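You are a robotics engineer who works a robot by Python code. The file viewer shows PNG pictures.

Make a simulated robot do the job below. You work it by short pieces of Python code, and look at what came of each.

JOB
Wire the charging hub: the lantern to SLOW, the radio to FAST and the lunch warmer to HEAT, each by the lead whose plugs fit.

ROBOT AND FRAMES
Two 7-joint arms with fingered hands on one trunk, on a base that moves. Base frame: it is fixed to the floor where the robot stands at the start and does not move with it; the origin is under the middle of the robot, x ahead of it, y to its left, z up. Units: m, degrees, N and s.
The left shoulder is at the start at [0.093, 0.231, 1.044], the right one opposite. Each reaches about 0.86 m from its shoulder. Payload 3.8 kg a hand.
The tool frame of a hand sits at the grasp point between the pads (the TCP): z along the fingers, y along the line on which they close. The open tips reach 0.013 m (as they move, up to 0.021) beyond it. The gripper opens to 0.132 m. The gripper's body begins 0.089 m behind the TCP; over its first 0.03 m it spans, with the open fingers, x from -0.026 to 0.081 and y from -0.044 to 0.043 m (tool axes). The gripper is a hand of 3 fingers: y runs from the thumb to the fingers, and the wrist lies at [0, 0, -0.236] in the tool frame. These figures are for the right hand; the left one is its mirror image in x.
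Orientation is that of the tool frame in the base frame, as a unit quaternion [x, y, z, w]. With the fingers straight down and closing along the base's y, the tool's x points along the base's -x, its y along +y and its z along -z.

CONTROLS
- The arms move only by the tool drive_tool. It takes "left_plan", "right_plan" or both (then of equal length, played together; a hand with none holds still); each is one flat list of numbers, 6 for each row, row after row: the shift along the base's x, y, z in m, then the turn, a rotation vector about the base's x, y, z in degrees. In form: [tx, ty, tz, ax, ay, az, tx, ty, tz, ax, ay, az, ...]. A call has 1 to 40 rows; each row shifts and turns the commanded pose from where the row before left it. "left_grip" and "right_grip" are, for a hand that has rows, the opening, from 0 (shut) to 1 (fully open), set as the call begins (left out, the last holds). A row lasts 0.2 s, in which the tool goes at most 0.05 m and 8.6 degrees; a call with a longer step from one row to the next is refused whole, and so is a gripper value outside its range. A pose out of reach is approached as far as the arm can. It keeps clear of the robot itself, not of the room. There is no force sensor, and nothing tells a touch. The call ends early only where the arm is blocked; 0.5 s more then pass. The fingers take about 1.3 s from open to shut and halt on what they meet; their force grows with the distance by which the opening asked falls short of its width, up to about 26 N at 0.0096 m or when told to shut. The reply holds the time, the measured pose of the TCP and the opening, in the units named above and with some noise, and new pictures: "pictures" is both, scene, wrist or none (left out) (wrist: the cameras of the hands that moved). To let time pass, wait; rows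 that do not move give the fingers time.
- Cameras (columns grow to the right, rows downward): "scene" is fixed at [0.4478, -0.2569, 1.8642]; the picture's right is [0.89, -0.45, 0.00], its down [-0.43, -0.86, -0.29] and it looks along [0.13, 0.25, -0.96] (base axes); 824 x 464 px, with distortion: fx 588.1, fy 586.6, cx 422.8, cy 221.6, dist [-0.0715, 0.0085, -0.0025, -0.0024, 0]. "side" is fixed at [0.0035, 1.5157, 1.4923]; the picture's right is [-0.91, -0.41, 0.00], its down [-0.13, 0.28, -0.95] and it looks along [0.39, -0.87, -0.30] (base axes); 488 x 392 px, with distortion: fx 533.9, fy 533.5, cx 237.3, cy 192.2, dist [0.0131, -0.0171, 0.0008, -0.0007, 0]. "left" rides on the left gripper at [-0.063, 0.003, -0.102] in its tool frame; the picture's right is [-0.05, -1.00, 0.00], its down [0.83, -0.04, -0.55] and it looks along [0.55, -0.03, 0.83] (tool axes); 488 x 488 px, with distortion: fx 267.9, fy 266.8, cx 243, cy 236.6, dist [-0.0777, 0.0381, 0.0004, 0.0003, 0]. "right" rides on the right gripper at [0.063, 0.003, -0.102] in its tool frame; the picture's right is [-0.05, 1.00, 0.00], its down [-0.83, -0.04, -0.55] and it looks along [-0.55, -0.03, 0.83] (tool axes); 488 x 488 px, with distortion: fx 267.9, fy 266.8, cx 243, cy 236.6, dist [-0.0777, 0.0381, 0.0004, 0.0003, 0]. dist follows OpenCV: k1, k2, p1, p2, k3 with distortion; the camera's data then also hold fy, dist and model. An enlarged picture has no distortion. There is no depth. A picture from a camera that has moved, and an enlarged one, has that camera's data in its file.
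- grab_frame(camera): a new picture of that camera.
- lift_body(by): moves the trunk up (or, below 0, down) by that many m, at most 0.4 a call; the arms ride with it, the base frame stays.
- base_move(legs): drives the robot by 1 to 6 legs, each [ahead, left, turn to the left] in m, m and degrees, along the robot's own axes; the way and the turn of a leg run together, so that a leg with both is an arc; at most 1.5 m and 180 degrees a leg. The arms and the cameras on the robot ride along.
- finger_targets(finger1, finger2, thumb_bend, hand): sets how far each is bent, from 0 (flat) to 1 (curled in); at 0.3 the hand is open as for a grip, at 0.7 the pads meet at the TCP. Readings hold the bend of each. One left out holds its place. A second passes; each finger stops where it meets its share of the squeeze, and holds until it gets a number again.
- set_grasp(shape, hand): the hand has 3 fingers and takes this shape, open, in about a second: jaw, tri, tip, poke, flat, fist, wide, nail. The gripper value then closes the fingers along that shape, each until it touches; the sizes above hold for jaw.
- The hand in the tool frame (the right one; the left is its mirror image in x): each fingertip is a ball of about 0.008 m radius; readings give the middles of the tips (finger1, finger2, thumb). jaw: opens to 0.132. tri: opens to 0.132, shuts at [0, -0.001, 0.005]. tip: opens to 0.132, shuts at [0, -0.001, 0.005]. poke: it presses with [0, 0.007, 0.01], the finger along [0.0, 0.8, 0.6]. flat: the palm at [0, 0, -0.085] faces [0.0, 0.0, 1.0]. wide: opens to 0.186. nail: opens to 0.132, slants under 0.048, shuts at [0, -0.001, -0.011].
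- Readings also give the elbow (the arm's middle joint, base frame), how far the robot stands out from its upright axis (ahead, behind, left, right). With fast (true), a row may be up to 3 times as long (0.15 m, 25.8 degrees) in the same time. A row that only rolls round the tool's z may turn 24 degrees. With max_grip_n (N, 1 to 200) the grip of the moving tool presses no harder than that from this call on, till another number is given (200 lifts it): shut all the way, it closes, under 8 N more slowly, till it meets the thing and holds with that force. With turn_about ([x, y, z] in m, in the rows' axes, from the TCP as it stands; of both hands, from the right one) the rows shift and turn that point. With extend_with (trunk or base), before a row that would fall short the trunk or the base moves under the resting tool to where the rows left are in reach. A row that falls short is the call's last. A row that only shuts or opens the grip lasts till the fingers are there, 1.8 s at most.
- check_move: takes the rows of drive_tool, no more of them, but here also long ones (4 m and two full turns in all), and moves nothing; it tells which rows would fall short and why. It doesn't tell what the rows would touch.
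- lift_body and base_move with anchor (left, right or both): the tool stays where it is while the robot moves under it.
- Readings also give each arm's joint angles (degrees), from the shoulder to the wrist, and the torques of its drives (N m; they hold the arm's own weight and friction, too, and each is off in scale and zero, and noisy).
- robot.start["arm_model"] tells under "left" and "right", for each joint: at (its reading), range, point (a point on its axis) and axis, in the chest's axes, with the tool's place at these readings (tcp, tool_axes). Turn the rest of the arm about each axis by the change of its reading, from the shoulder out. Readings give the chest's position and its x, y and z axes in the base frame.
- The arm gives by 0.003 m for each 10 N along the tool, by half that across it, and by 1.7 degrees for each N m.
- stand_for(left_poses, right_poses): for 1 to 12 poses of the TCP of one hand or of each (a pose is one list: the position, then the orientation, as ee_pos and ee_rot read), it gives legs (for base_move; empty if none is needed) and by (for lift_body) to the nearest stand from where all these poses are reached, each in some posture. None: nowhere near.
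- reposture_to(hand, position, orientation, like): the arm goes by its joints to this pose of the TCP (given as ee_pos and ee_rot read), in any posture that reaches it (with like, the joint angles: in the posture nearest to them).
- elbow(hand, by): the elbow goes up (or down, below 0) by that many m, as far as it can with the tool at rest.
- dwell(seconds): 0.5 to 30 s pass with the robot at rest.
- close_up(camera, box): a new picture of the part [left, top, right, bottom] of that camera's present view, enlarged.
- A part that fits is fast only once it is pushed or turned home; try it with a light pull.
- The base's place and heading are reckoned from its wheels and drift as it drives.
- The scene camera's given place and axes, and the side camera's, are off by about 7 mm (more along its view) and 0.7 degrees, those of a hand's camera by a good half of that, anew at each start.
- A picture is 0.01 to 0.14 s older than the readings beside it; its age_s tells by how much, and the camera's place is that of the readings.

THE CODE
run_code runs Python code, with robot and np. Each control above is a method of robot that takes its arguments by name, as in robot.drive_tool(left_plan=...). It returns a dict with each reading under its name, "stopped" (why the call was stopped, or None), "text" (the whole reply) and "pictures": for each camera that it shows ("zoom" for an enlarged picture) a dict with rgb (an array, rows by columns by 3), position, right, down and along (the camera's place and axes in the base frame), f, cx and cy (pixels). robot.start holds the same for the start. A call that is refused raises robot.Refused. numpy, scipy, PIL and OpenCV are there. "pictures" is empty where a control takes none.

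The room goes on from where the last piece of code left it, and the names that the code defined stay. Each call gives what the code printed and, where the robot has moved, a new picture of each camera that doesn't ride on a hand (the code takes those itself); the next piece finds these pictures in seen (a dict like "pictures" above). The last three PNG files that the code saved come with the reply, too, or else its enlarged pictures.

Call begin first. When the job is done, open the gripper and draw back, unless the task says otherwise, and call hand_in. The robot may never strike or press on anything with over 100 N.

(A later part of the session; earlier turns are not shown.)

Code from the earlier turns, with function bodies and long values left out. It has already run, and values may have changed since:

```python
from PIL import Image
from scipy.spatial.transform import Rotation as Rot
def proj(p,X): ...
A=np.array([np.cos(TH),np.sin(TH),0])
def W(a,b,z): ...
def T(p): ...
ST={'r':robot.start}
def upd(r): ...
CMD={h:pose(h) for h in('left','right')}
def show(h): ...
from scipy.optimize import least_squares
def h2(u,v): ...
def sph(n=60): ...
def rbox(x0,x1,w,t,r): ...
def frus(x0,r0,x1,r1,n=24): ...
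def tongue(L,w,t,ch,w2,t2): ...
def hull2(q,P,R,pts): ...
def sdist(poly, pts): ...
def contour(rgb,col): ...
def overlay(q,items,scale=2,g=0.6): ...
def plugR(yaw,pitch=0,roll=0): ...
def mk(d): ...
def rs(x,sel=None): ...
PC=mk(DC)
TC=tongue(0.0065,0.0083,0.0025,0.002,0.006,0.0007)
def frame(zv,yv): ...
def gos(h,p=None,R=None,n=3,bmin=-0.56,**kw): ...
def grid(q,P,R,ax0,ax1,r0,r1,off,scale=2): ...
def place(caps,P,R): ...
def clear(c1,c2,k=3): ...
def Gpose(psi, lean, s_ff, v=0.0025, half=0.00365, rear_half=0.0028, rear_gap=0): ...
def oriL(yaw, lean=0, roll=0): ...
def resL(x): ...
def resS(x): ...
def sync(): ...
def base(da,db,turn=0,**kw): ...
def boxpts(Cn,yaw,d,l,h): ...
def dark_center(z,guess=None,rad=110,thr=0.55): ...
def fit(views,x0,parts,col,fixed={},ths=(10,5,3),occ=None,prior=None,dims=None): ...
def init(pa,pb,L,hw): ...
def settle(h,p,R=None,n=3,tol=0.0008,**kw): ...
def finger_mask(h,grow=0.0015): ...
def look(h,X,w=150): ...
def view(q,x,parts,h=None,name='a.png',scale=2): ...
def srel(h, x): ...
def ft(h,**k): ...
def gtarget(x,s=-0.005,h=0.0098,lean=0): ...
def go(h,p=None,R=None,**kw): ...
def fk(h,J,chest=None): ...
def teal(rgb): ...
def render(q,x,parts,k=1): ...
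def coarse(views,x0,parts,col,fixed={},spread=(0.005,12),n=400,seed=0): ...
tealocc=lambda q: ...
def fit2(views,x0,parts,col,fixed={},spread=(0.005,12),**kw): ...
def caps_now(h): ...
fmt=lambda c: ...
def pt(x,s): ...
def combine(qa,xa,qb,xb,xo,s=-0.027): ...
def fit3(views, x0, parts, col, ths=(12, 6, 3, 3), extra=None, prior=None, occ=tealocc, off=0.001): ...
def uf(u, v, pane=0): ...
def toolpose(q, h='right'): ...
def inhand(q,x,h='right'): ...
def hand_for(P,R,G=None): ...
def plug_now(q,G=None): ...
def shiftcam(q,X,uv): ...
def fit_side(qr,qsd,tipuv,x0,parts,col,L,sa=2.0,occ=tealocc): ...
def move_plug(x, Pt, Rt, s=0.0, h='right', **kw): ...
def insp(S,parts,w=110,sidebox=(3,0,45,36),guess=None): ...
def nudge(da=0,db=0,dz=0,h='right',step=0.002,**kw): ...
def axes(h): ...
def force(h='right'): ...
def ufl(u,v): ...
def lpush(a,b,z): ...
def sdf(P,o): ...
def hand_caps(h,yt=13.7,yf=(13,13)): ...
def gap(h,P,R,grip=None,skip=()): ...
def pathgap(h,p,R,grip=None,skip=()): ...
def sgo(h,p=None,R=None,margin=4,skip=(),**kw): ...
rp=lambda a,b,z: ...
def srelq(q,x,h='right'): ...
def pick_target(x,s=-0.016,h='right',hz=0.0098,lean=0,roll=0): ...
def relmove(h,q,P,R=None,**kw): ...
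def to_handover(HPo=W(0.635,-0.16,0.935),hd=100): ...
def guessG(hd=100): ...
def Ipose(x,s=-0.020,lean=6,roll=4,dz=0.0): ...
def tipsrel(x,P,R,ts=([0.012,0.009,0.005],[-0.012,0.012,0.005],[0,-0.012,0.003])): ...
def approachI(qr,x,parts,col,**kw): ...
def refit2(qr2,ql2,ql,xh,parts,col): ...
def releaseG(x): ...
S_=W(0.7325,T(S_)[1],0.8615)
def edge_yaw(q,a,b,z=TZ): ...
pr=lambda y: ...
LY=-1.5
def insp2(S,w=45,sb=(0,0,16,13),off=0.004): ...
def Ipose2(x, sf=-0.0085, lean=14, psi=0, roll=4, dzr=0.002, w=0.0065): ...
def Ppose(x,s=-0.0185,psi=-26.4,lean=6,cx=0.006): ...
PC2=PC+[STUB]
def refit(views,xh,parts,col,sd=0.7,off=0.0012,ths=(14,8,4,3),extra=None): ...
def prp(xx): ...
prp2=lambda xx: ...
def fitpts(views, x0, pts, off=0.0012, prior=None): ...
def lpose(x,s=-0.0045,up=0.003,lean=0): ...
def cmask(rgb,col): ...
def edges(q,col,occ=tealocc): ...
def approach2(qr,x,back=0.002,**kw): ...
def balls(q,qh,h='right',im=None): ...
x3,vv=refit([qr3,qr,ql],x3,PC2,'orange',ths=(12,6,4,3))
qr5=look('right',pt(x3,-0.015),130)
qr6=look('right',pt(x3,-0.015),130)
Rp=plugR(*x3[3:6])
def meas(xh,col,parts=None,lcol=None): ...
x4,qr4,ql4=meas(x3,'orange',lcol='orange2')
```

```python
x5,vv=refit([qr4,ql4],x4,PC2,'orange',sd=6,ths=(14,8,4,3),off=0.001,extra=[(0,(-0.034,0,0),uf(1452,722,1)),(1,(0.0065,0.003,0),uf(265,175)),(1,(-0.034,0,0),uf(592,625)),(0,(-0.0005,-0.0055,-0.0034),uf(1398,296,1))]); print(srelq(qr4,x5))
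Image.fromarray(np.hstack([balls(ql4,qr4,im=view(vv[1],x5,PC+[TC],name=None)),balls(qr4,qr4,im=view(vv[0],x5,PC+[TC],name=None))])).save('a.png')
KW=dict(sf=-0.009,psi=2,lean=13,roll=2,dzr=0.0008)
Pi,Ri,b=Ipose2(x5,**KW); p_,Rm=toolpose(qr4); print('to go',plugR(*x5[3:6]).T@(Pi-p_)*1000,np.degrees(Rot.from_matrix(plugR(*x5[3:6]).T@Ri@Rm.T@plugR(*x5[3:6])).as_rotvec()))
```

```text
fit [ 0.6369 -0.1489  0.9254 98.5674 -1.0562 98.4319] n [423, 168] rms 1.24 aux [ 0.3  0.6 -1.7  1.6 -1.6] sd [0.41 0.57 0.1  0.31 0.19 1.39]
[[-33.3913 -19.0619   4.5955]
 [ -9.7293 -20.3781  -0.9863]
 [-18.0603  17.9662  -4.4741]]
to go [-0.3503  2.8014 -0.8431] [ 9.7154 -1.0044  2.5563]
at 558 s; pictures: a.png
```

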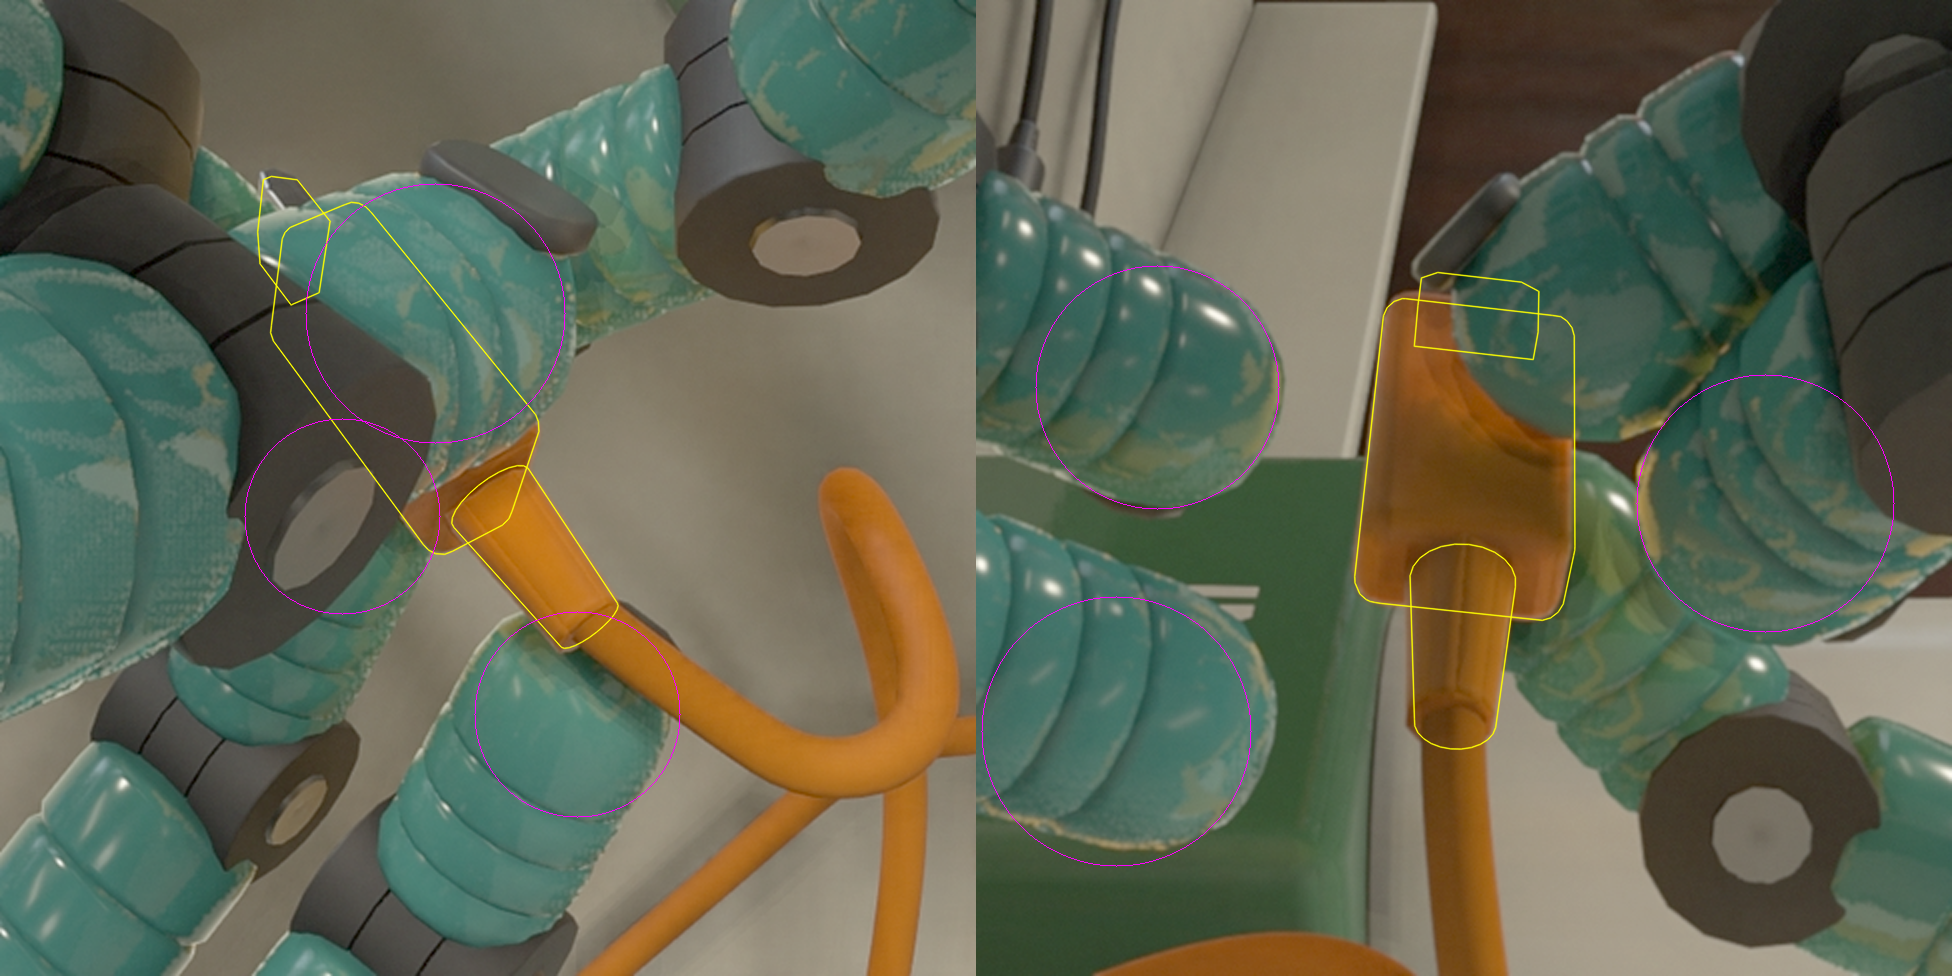

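```python
cl=caps_now('left')
print('now',fmt(clear(cl,caps_now('right'))))
for kw in (dict(psi=2,roll=2),dict(psi=0,roll=2),dict(psi=0,roll=5),dict(psi=-3,roll=3)):
    Pi,Ri,b=Ipose2(x5,sf=-0.009,lean=13,dzr=0.0008,**kw); print(kw,(b*1000).round(1).tolist(),fmt(clear(cl,place(hand_caps('right',12.5,(9,12.5)),Pi,Ri))),fmt(clear(cl,place(hand_caps('right',19.5,(19,19)),Pi,Ri),1)))
```

```text
now [(-0.5, 'th0', 'th0'), (0.2, 'th1', 'th1'), (0.5, 'th1', 'th0')]
{'psi': 2, 'roll': 2} [[-9.0, -13.9, -4.7], [-19.7, 13.9, -2.0], [-32.2, -10.1, 0.8]] [(-2.0, 'th0', 'th0'), (-1.9, 'th0', 'f20'), (0.3, 'f20', 'th0')] [(2.1, 'th0', 'th0')]
{'psi': 0, 'roll': 2} [[-9.0, -13.7, -4.7], [-20.7, 13.7, -2.0], [-32.4, -10.7, 0.8]] [(-2.1, 'th0', 'f20'), (-1.6, 'th0', 'th0'), (0.7, 'f20', 'th0')] [(2.6, 'f20', 'th0')]
{'psi': 0, 'roll': 5} [[-9.0, -13.7, -4.9], [-20.4, 13.7, -0.8], [-32.3, -10.7, 0.8]] [(-2.1, 'th0', 'f20'), (-1.2, 'th0', 'th0'), (-0.5, 'f20', 'th0')] [(1.1, 'f20', 'th0')]
{'psi': -3, 'roll': 3} [[-9.0, -13.4, -4.8], [-22.0, 13.4, -1.6], [-32.5, -11.6, 0.8]] [(-2.4, 'th0', 'f20'), (-0.7, 'th0', 'th0'), (0.9, 'f20', 'th0')] [(2.6, 'f20', 'th0')]
at 558 s; pictures: none, as the robot has not moved
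```

```python
KW=dict(sf=-0.009,psi=1,lean=13,roll=3,dzr=0.0008)
Pi,Ri,b=Ipose2(x5,**KW); relmove('right',qr4,Pi,Ri,step=0.002,dstep=3,quiet=True); upd(robot.dwell(seconds=0.5))
def meas(xh,col,parts=None,lcol=None,sd=1.0,tongue=None):
    parts=parts or PC2
    ql_,qr_=look('left',pt(xh,-0.022),140),look('right',pt(xh,-0.015),130); ql_['col']=lcol or col
    xx=coarse([qr_,ql_],xh,parts,col,spread=(0.0008,0),fixed={3:xh[3],4:xh[4],5:xh[5]})
    xx,vv=refit([qr_,ql_],xx,parts,col,sd=sd,ths=(10,6,4,3),off=0.001); print(srelq(qr_,xx).round(1).tolist())
    pp=parts[:2]+[TC if tongue is None else tongue]
    Image.fromarray(np.hstack([balls(vv[1],qr_,im=view(vv[1],xx,pp,name=None)),balls(qr_,qr_,im=view(vv[0],xx,pp,name=None))])).save('a.png')
    return xx,qr_,ql_
x6,qr6,ql6=meas(x5,'orange',lcol='orange2')
Pi,Ri,b=Ipose2(x6,**KW); p_,Rm=toolpose(qr6); print('to go',plugR(*x6[3:6]).T@(Pi-p_)*1000,np.degrees(Rot.from_matrix(plugR(*x6[3:6]).T@Ri@Rm.T@plugR(*x6[3:6])).as_rotvec()))
```

```text
fit [ 0.6374 -0.1488  0.9256 98.2032 -0.7615 98.8121] n [369, 174] rms 0.88 aux [ 0.4  0.4 -0.3  0.9 -1.6] sd [0.55 0.71 0.19 0.45 0.25 0.81]
[[-32.4, -18.3, -1.3], [-8.7, -17.5, -6.6], [-18.9, 20.5, -3.6]]
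to go [-0.7682 -0.127   1.979 ] [ 0.7389 -0.2324  0.512 ]
at 560 s; pictures: scene, side, a.png
```

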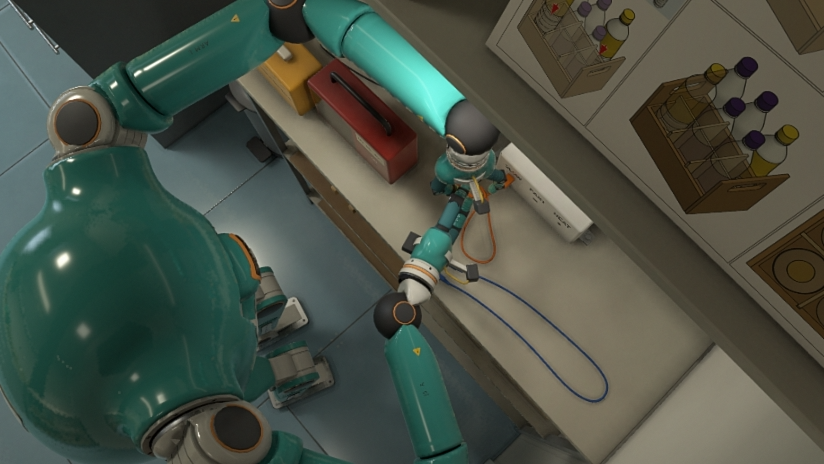

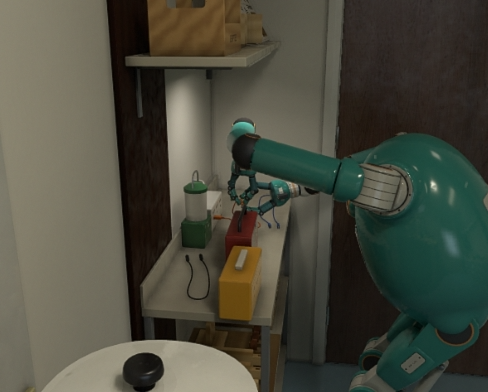

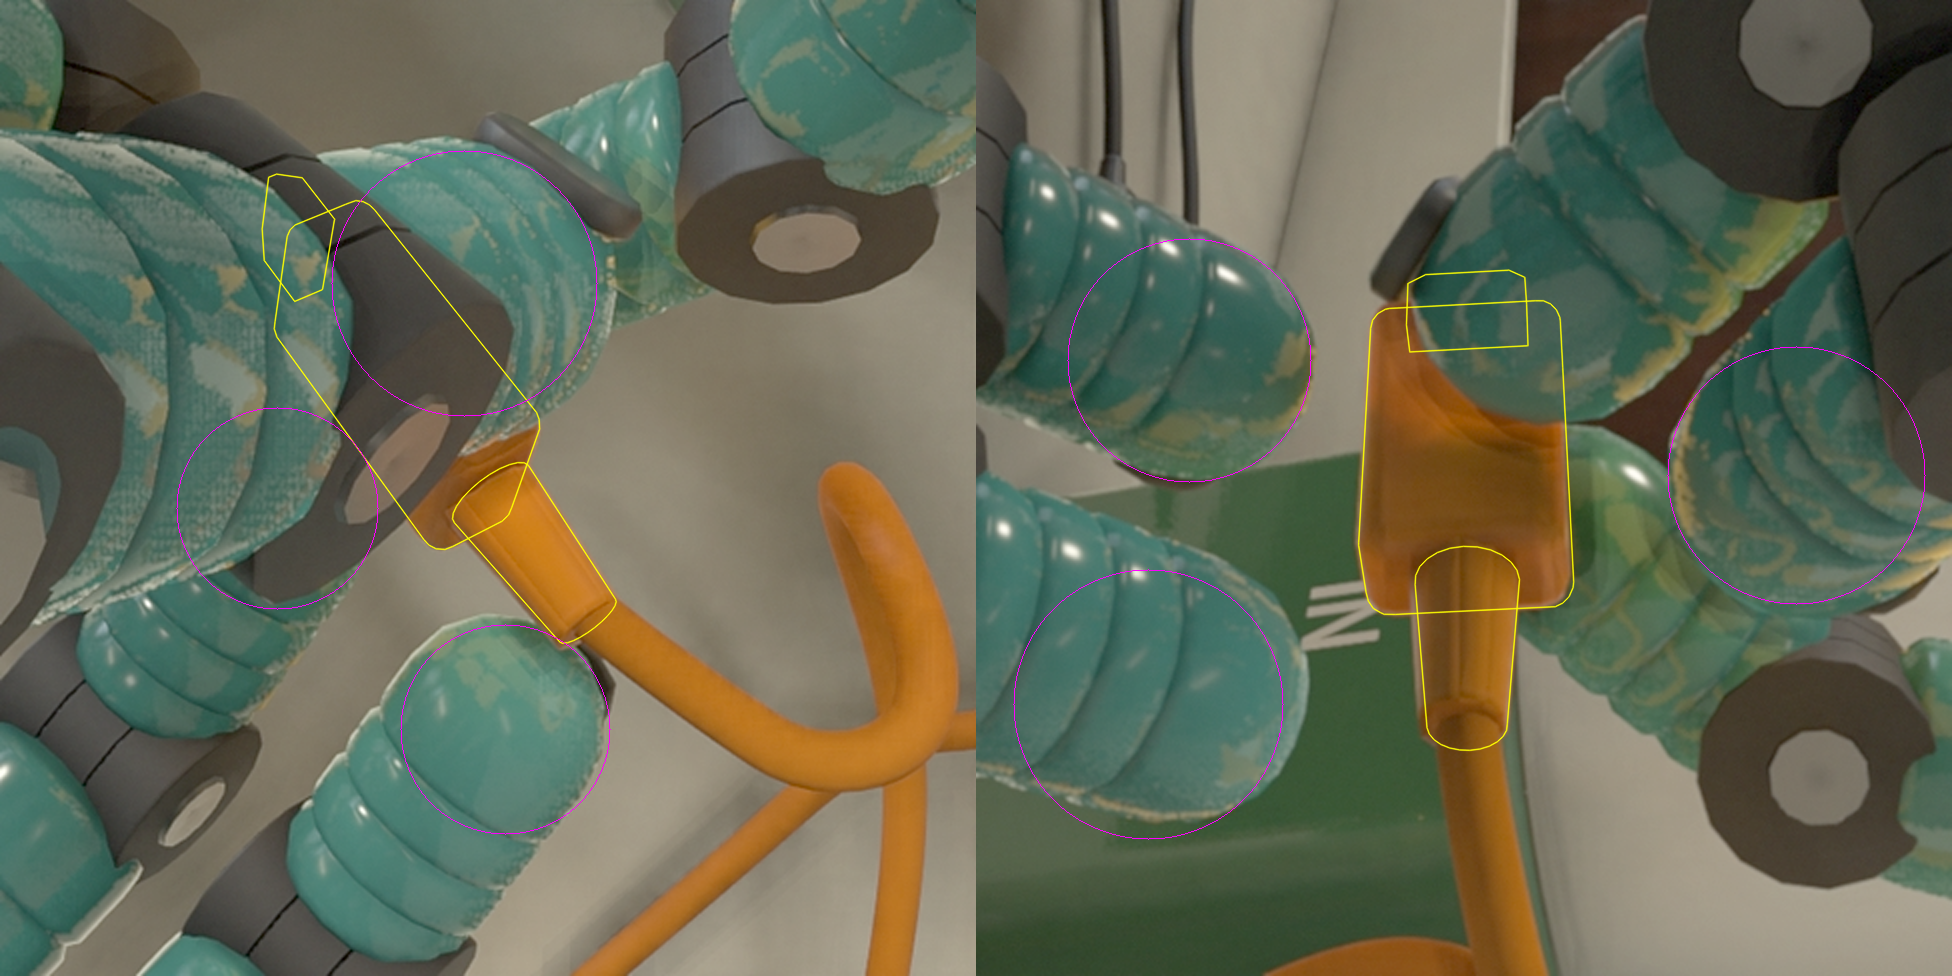

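```python
go('right',CMD['right'][0]+(Pi-p_),step=0.002,quiet=True); upd(robot.dwell(seconds=0.5))
x6,qr6,ql6=meas(x6,'orange',lcol='orange2')
Pi,Ri,b=Ipose2(x6,**KW); p_,Rm=toolpose(qr6); print('to go',plugR(*x6[3:6]).T@(Pi-p_)*1000,np.degrees(Rot.from_matrix(plugR(*x6[3:6]).T@Ri@Rm.T@plugR(*x6[3:6])).as_rotvec()))
```

```text
fit [ 0.6374 -0.1483  0.9258 97.7508 -1.0903 98.6848] n [390, 170] rms 1.08 aux [ 0.   0.8 -0.2  1.  -1.7] sd [0.51 0.69 0.18 0.43 0.25 0.84]
[[-33.1, -18.9, 0.9], [-9.4, -17.9, -4.7], [-19.9, 19.9, -1.3]]
to go [ 0.1785  0.4016 -0.1938] [ 0.4358 -0.9519 -0.0089]
at 561 s; pictures: scene, side, a.png
```

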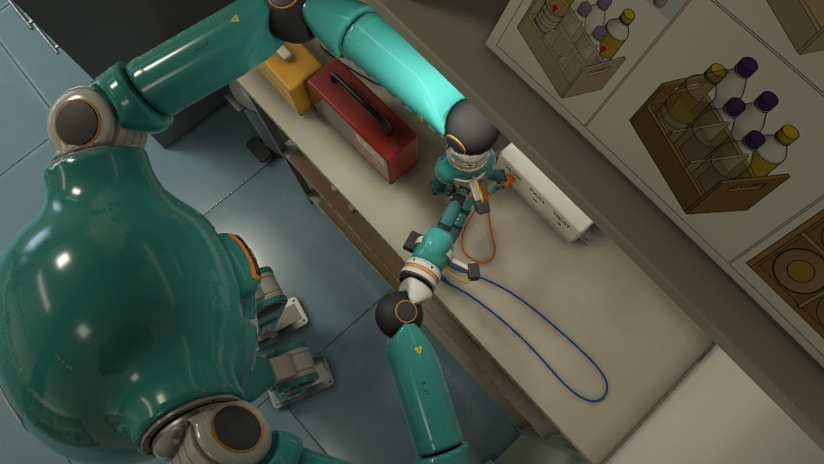

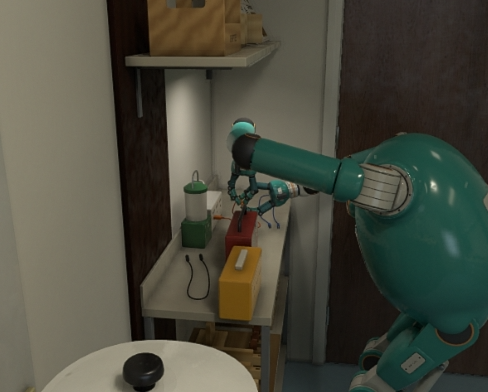

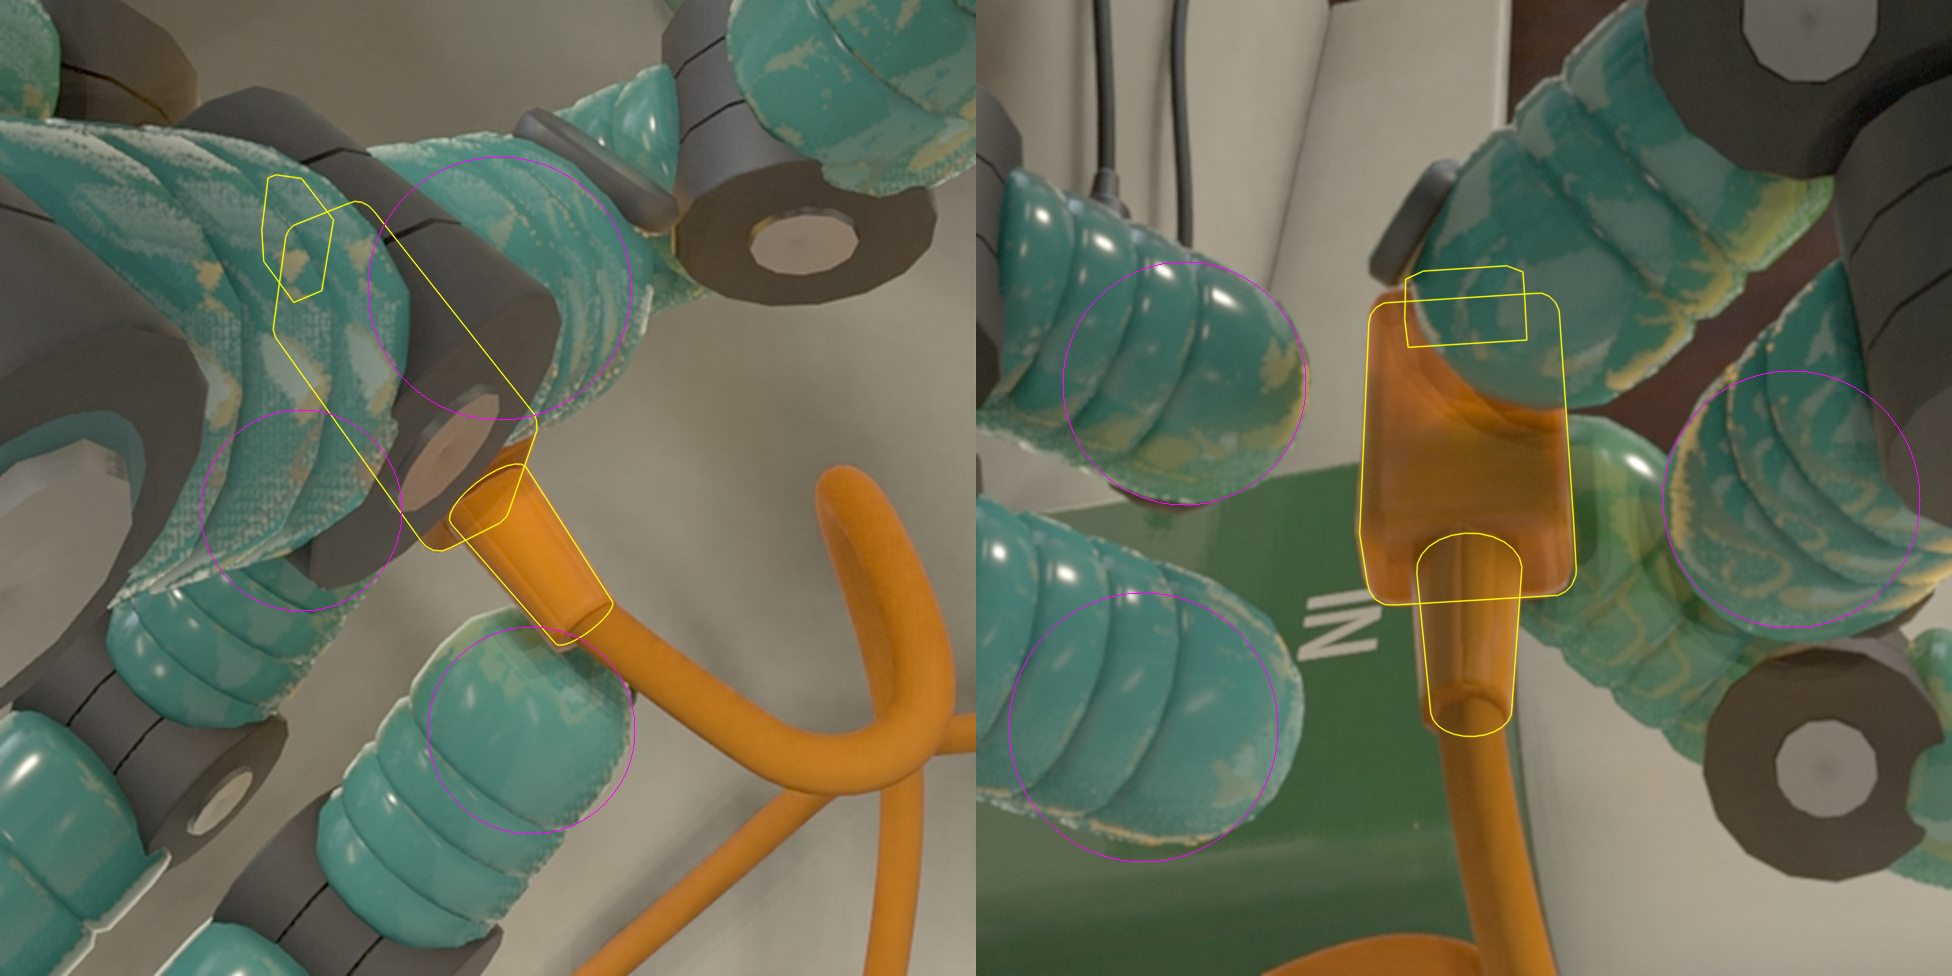

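```python
go('right',grip=0,max_grip_n=12,quiet=True); upd(robot.dwell(seconds=0.6)); print(ST['r']['right_fingertips'],ST['r']['right_bend'])
qa=look('right',pt(x6,-0.015),130)
ql,qr=releaseG(x6); ql['col']='orange2'
x7=coarse([qr,ql],x6,PC2,'orange',spread=(0.001,3)); x7,vv=fit3([qr,ql],x7,PC2,'orange',off=0.0012); print(srelq(qr,x7).round(1).tolist())
GH=inhand(qr,x7); print(GH)
Image.fromarray(np.hstack([view(vv[1],x7,PC+[TC],name=None),balls(qr,qr,im=view(vv[0],x7,PC+[TC],name=None))])).save('a.png')
```

```text
[[0.0109, 0.0086, 0.0045], [-0.0123, 0.0132, 0.0061], [-0.0001, -0.0118, 0.0042]] [0.69, 0.67, 0.69]
left tips [[-0.0116, 0.0543, 0.0044], [0.0122, 0.0211, 0.0046], [-0.0001, -0.0249, 0.004]] bend [0.42, 0.62, 0.6] 0.0645
[[0.012, 0.0093, 0.0051], [-0.0123, 0.0132, 0.0061], [-0.0001, -0.0118, 0.0042]]
[[(2.5, 'f20', 'th0')], [(2.0, 'f20', 'th0')], [(2.8, 'f20', 'th0')], [(7.7, 'f20', 'th0')], [(15.2, 'f20', 'th0')]]
fit [  0.6372  -0.1476   0.9249  99.7758  -3.5123 101.232 ] n [270, 216] rms 1.36 aux [-0.8 -0.1  0.   0.1 -0. ] sd [0.47 0.7  0.22 0.23 0.31 1.23]
[[-32.8, -10.0, 0.8], [-8.8, -13.4, -3.4], [-21.6, 11.3, -2.7]]
(array([-0.0204, -0.0001,  0.0114]), array([[-0.9767, -0.018 ,  0.214 ],
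       [ 0.0184, -0.9998, -0.0001],
       [ 0.2139,  0.0038,  0.9768]]))
at 568 s; pictures: scene, side, a.png
```

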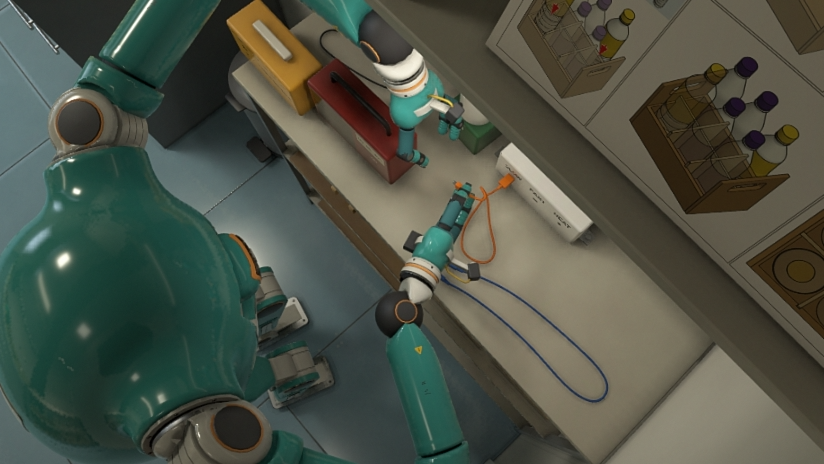

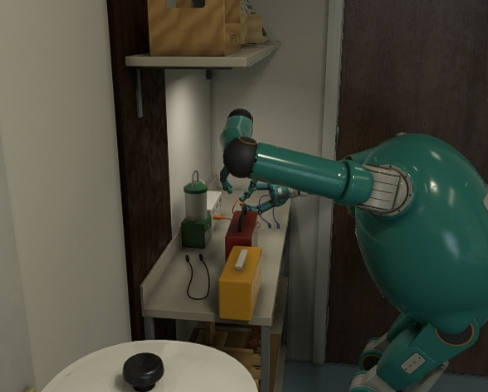

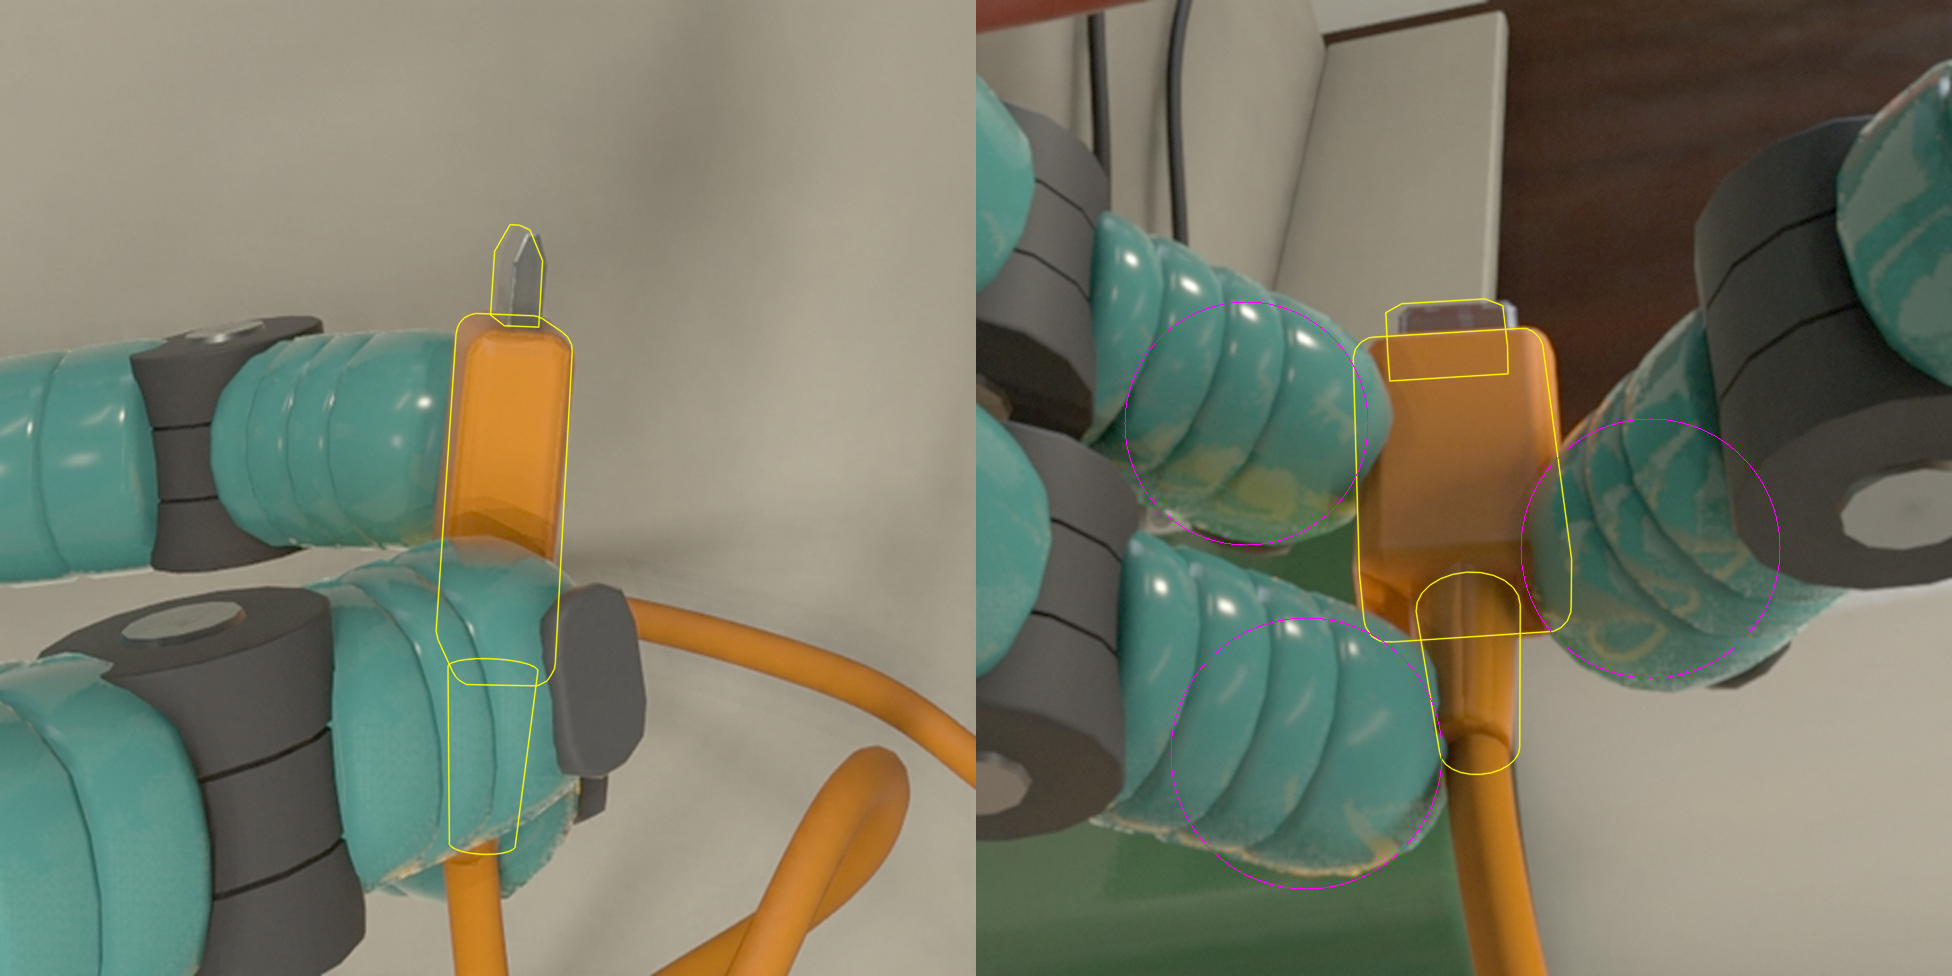

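```python
x8,vv=fit3([qr,ql],x7,PC2,'orange',off=0.0012,ths=(1.5,10,6,4),prior=lambda y:[(y[5]-100)/2],extra=[(1,(0.0065,0.003,0),uf(528,236)),(1,(-0.034,0,0),uf(471,858)),(0,(0.0065,0,-0.0003),uf(1458,303,1)),(0,(-0.034,0,0),uf(1478,757,1))]*3); print(srelq(qr,x8).round(1).tolist())
GH=inhand(qr,x8); print(GH, np.degrees(np.arcsin(GH[1][2,0])))
Image.fromarray(np.hstack([view(vv[1],x8,PC+[TC],name=None),balls(qr,qr,im=view(vv[0],x8,PC+[TC],name=None))])).save('a.png')
P_,R_=hand_for(S_,plugR(LY,0,180)); print(gap('right',P_,R_)[:5])
```

```text
fit [ 0.6362 -0.1496  0.9261 98.6756 -2.1471 99.0693] n [298, 216] rms 2.01 aux [-1.5 -2.4 -1.7 -0.8 -0.6] sd [0.33 0.49 0.12 0.19 0.16 0.98]
[[-31.1, -10.1, 2.4], [-7.2, -14.0, -2.4], [-19.3, 11.0, -0.5]]
(array([-0.0188, -0.0009,  0.0095]), array([[-0.9737,  0.0001,  0.228 ],
       [-0.0087, -0.9993, -0.037 ],
       [ 0.2278, -0.038 ,  0.973 ]])) 13.166888086049122
[(-0.8, 'lant', 'f20'), (0.2, 'lcap', 'back'), (2.4, 'lglass', 'back'), (9.4, 'radio', 'cam'), (20.2, 'rhandle', 'cam')]
at 568 s; pictures: a.png
```

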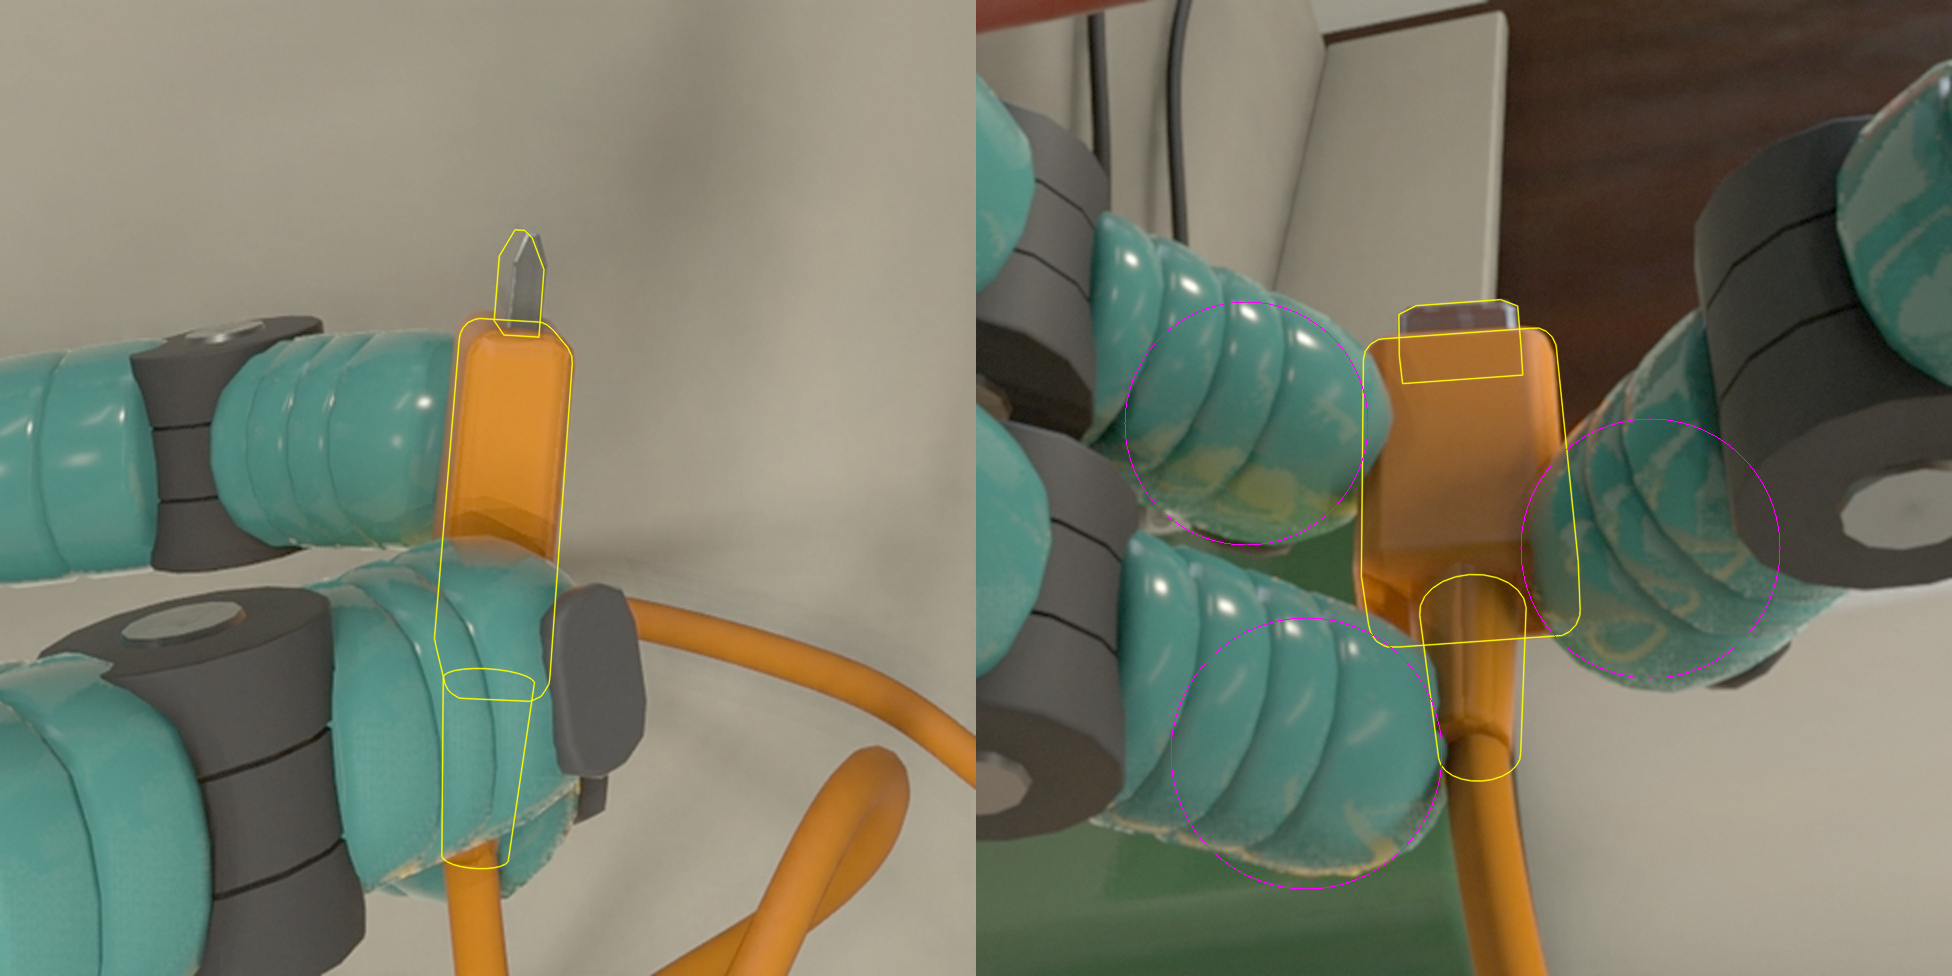

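```python
d_=W(*x8[:3])-qr['position']; d_/=np.linalg.norm(d_); x9=x8.copy(); x9[:3]=T(W(*x8[:3])+d_*0.0015); GH=inhand(qr,x9); print(GH[0], srelq(qr,x9).round(1).tolist())
def park_left():
    sgo('left',W(0.60,-0.06,1.035),oriL(95),step=0.02,quiet=True); sgo('left',W(0.47,0.10,1.04),oriL(95),step=0.03,quiet=True)
park_left()
def turn_flat(P=W(0.637,-0.151,0.93),hd=100):
    for rl in (120,150,180): sgo('right',*hand_for(P,plugR(hd,0,rl)),step=0.012,dstep=5,quiet=True)
turn_flat()
for P,hd in [(W(0.655,-0.145,0.93),65),(W(0.675,-0.135,0.93),30),(W(0.70,-0.115,0.92),5),(W(0.712,-0.085,0.885),LY),(S_-A*0.017,LY)]:
    sgo('right',*hand_for(P,plugR(hd,0,180)),step=0.012,dstep=5,quiet=True,margin=3)
show('right')
q,z,x=insp(S_,PC+[TC],w=110,sidebox=(3,0,45,36)); print(x.round(4))
```

```text
[-0.0197 -0.001   0.0107] [[-32.2, -10.0, 1.4], [-8.4, -14.0, -3.3], [-20.5, 11.1, -1.5]]
right T [ 0.695  -0.0611  0.8675] err mm [ 1.1 -1.   0. ] rot err [-0.1  0.4  0.5] open 0.0048 J [116.0, 25.8, -80.0, 75.1, 84.0, -77.4, -28.8] elbow [ 0.467 -0.306  1.12 ] stopped None
[  0.7179  -0.0613   0.8629  -0.9278  -0.2317 179.9509]
at 585 s; pictures: scene, side, a.png
```

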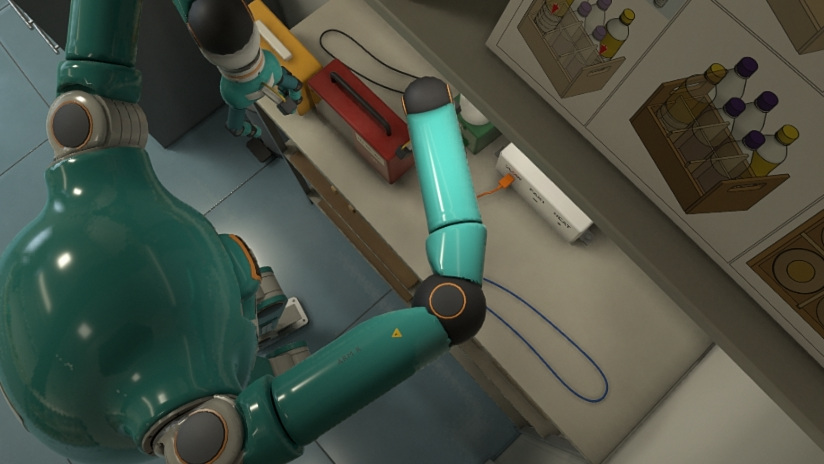

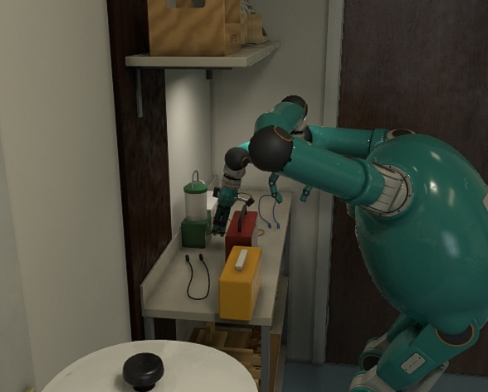

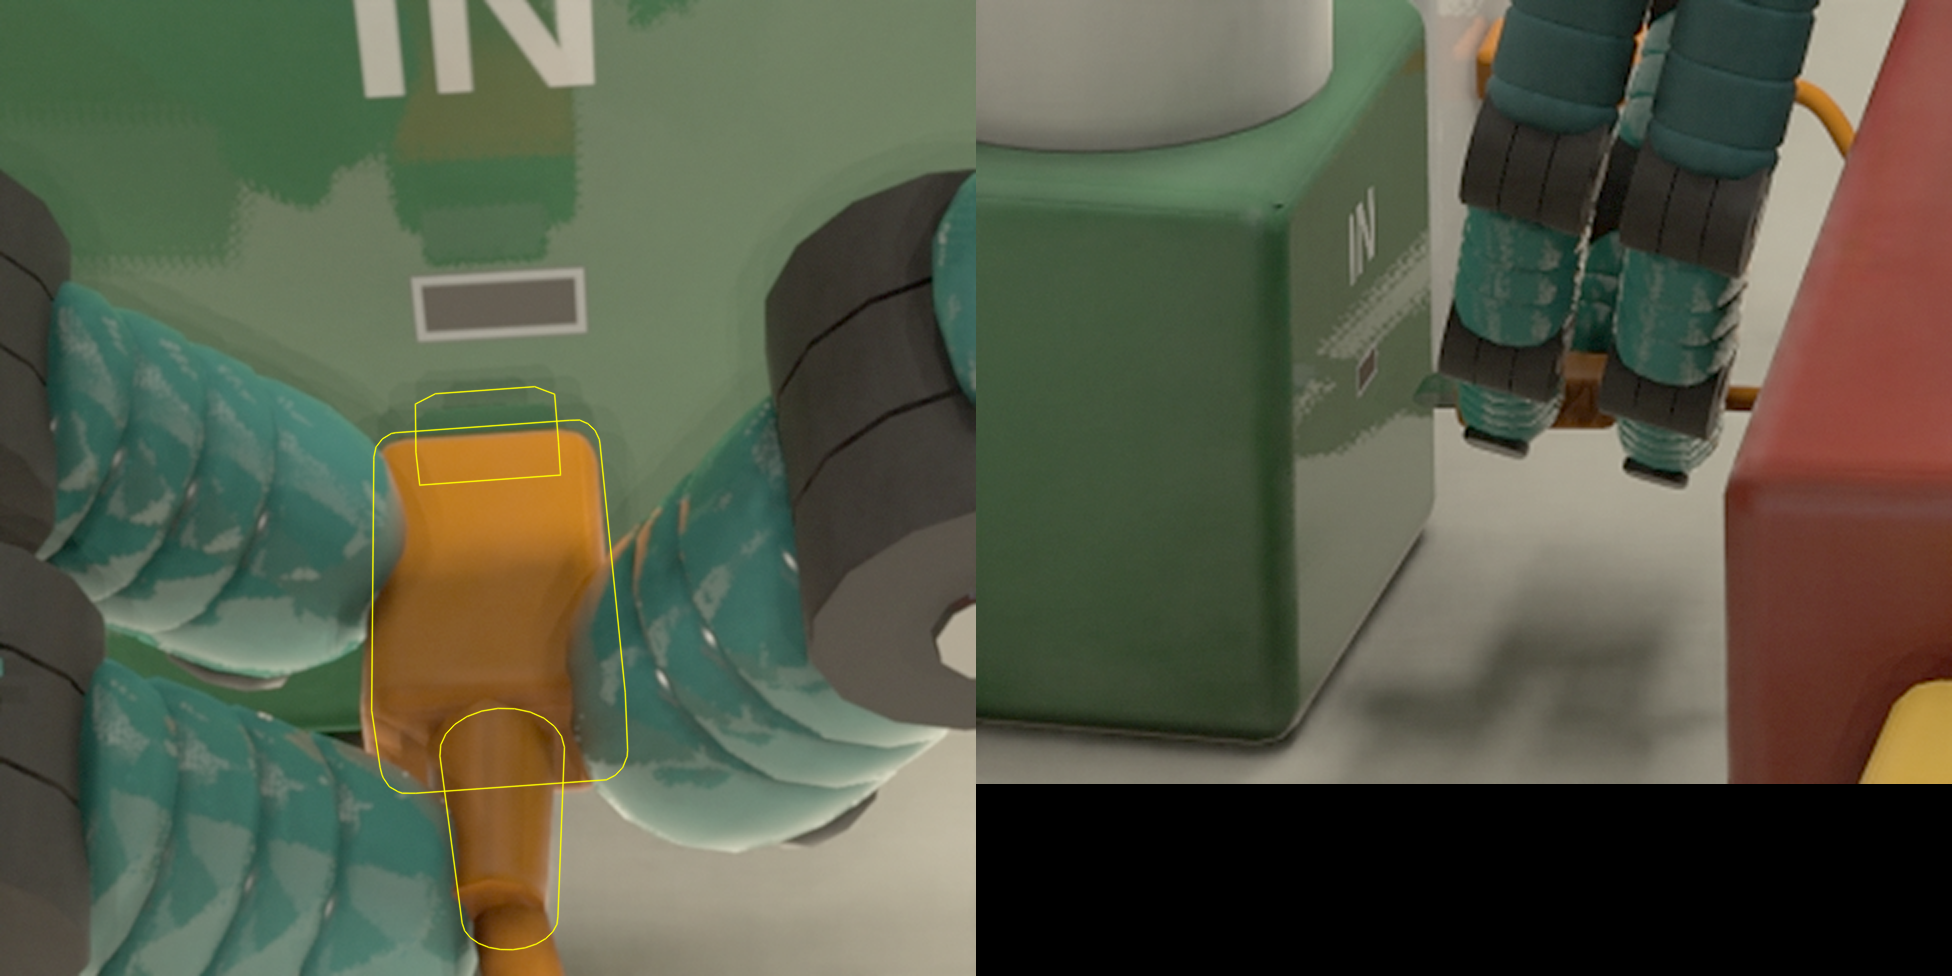

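```python
def su(u,v): return np.array([(u-976+0.5)/2-0.5,(v+0.5)/2-0.5])
def sockfit(q,z,x0,S,yaw,cq,cz,pq=(),pm=(),pz=(),parts=None,col=None,sdang=(2,2,2),wsil=0.15):
    # cq, cz: socket centre in hand / side picture; pq, pm, pz: (local mm, uv) real, mirrored, side
    q=shiftcam(q,S,uf(*cq)); z=None if cz is None else shiftcam(z,S,su(*cz)); n=plugR(yaw)[:,0]
    e=edges(q,col) if col else None
    def f(y,sel=None):
        P,R=W(*(y[:3]/1000)),plugR(*y[3:6]); o=[]
        X=lambda l:P+R@np.array(l)/1000
        for l,uv in pq: o+=list((proj(q,X(l))-uf(*uv))/1.0)
        for l,uv in pm: Y=X(l); o+=list((proj(q,Y-2*n*((Y-S)@n))-uf(*uv))/1.2)
        for l,uv in pz:
            if l[0] is None:
                a,b=proj(z,X((-20,l[1],l[2]))),proj(z,X((-40,l[1],l[2]))); d=(b-a)/np.linalg.norm(b-a); r_=su(*uv)-a; o.append((d[0]*r_[1]-d[1]*r_[0])/1.0)
            else: o+=list((proj(z,X(l))-su(*uv))/1.0)
        o+=list((y[3:6]-x0[3:6])/np.array(sdang))
        if sel is not None:
            r_=np.min([sdist(hull2(q,P,R,p_),e[sel]) for p_ in parts],0)+1.0; o+=list(np.sign(r_)*np.sqrt(2*(np.sqrt(1+r_*r_)-1))*wsil)
        return np.array(o)
    y=np.r_[x0[:3]*1000,x0[3:6]]; s_=least_squares(f,y); y=s_.x; n0=len(s_.fun)
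    if col:
        for th in (8,4):
            P,R=W(*(y[:3]/1000)),plugR(*y[3:6]); sel=np.abs(np.min([sdist(hull2(q,P,R,p_),e) for p_ in parts],0)+1)<th
            s_=least_squares(f,y,args=(sel,),jac='3-point'); y=s_.x
    x=np.r_[y[:3]/1000,y[3:6]]; Rs=plugR(yaw)
    print('res',s_.fun[:n0].round(1)); print('pose',x.round(4),'tip rel socket (in,left,up) mm',(Rs.T@(pt(x,TL)-S)*1000).round(2),'sd',np.sqrt(np.diag(np.linalg.pinv(s_.jac.T@s_.jac))).round(2))
    return x,q,z
TL=0.0065
xs,qs,zs=sockfit(q,z,x,S_,LY,(499,304),(1367,370),pq=[((-0.4,0,-3.55),(489,434)),((-34,0,0),(505,917))],pm=[((-0.4,0,-3.55),(487,159)),((6.5,0,0.3),(486,262))],pz=[((6.5,0,0),(1418,391)),((None,0,0),(1745,398))],parts=PC2,col='orange')
im=view(qs,xs,PC+[TC],name=None); zz=overlay(zs,[(W(*xs[:3]),plugR(*xs[3:6]),PC+[TC])],scale=2)
Image.fromarray(np.hstack([im,np.vstack([zz,np.zeros((976-zz.shape[0],zz.shape[1],3),'uint8')])])).save('a.png')
```

```text
res [ 0.4 -0.   0.9  0.7  1.9  1.6 -0.1 -1.1  0.2 -0.2 -1.3 -0.1 -1.1  0.8]
pose [  0.7182  -0.0599   0.8595  -1.1477  -2.3794 181.475 ] tip rel socket (in,left,up) mm [-7.8   0.89 -2.26] sd [0.11 0.09 0.09 0.21 0.3  1.32]
at 585 s; pictures: a.png
```

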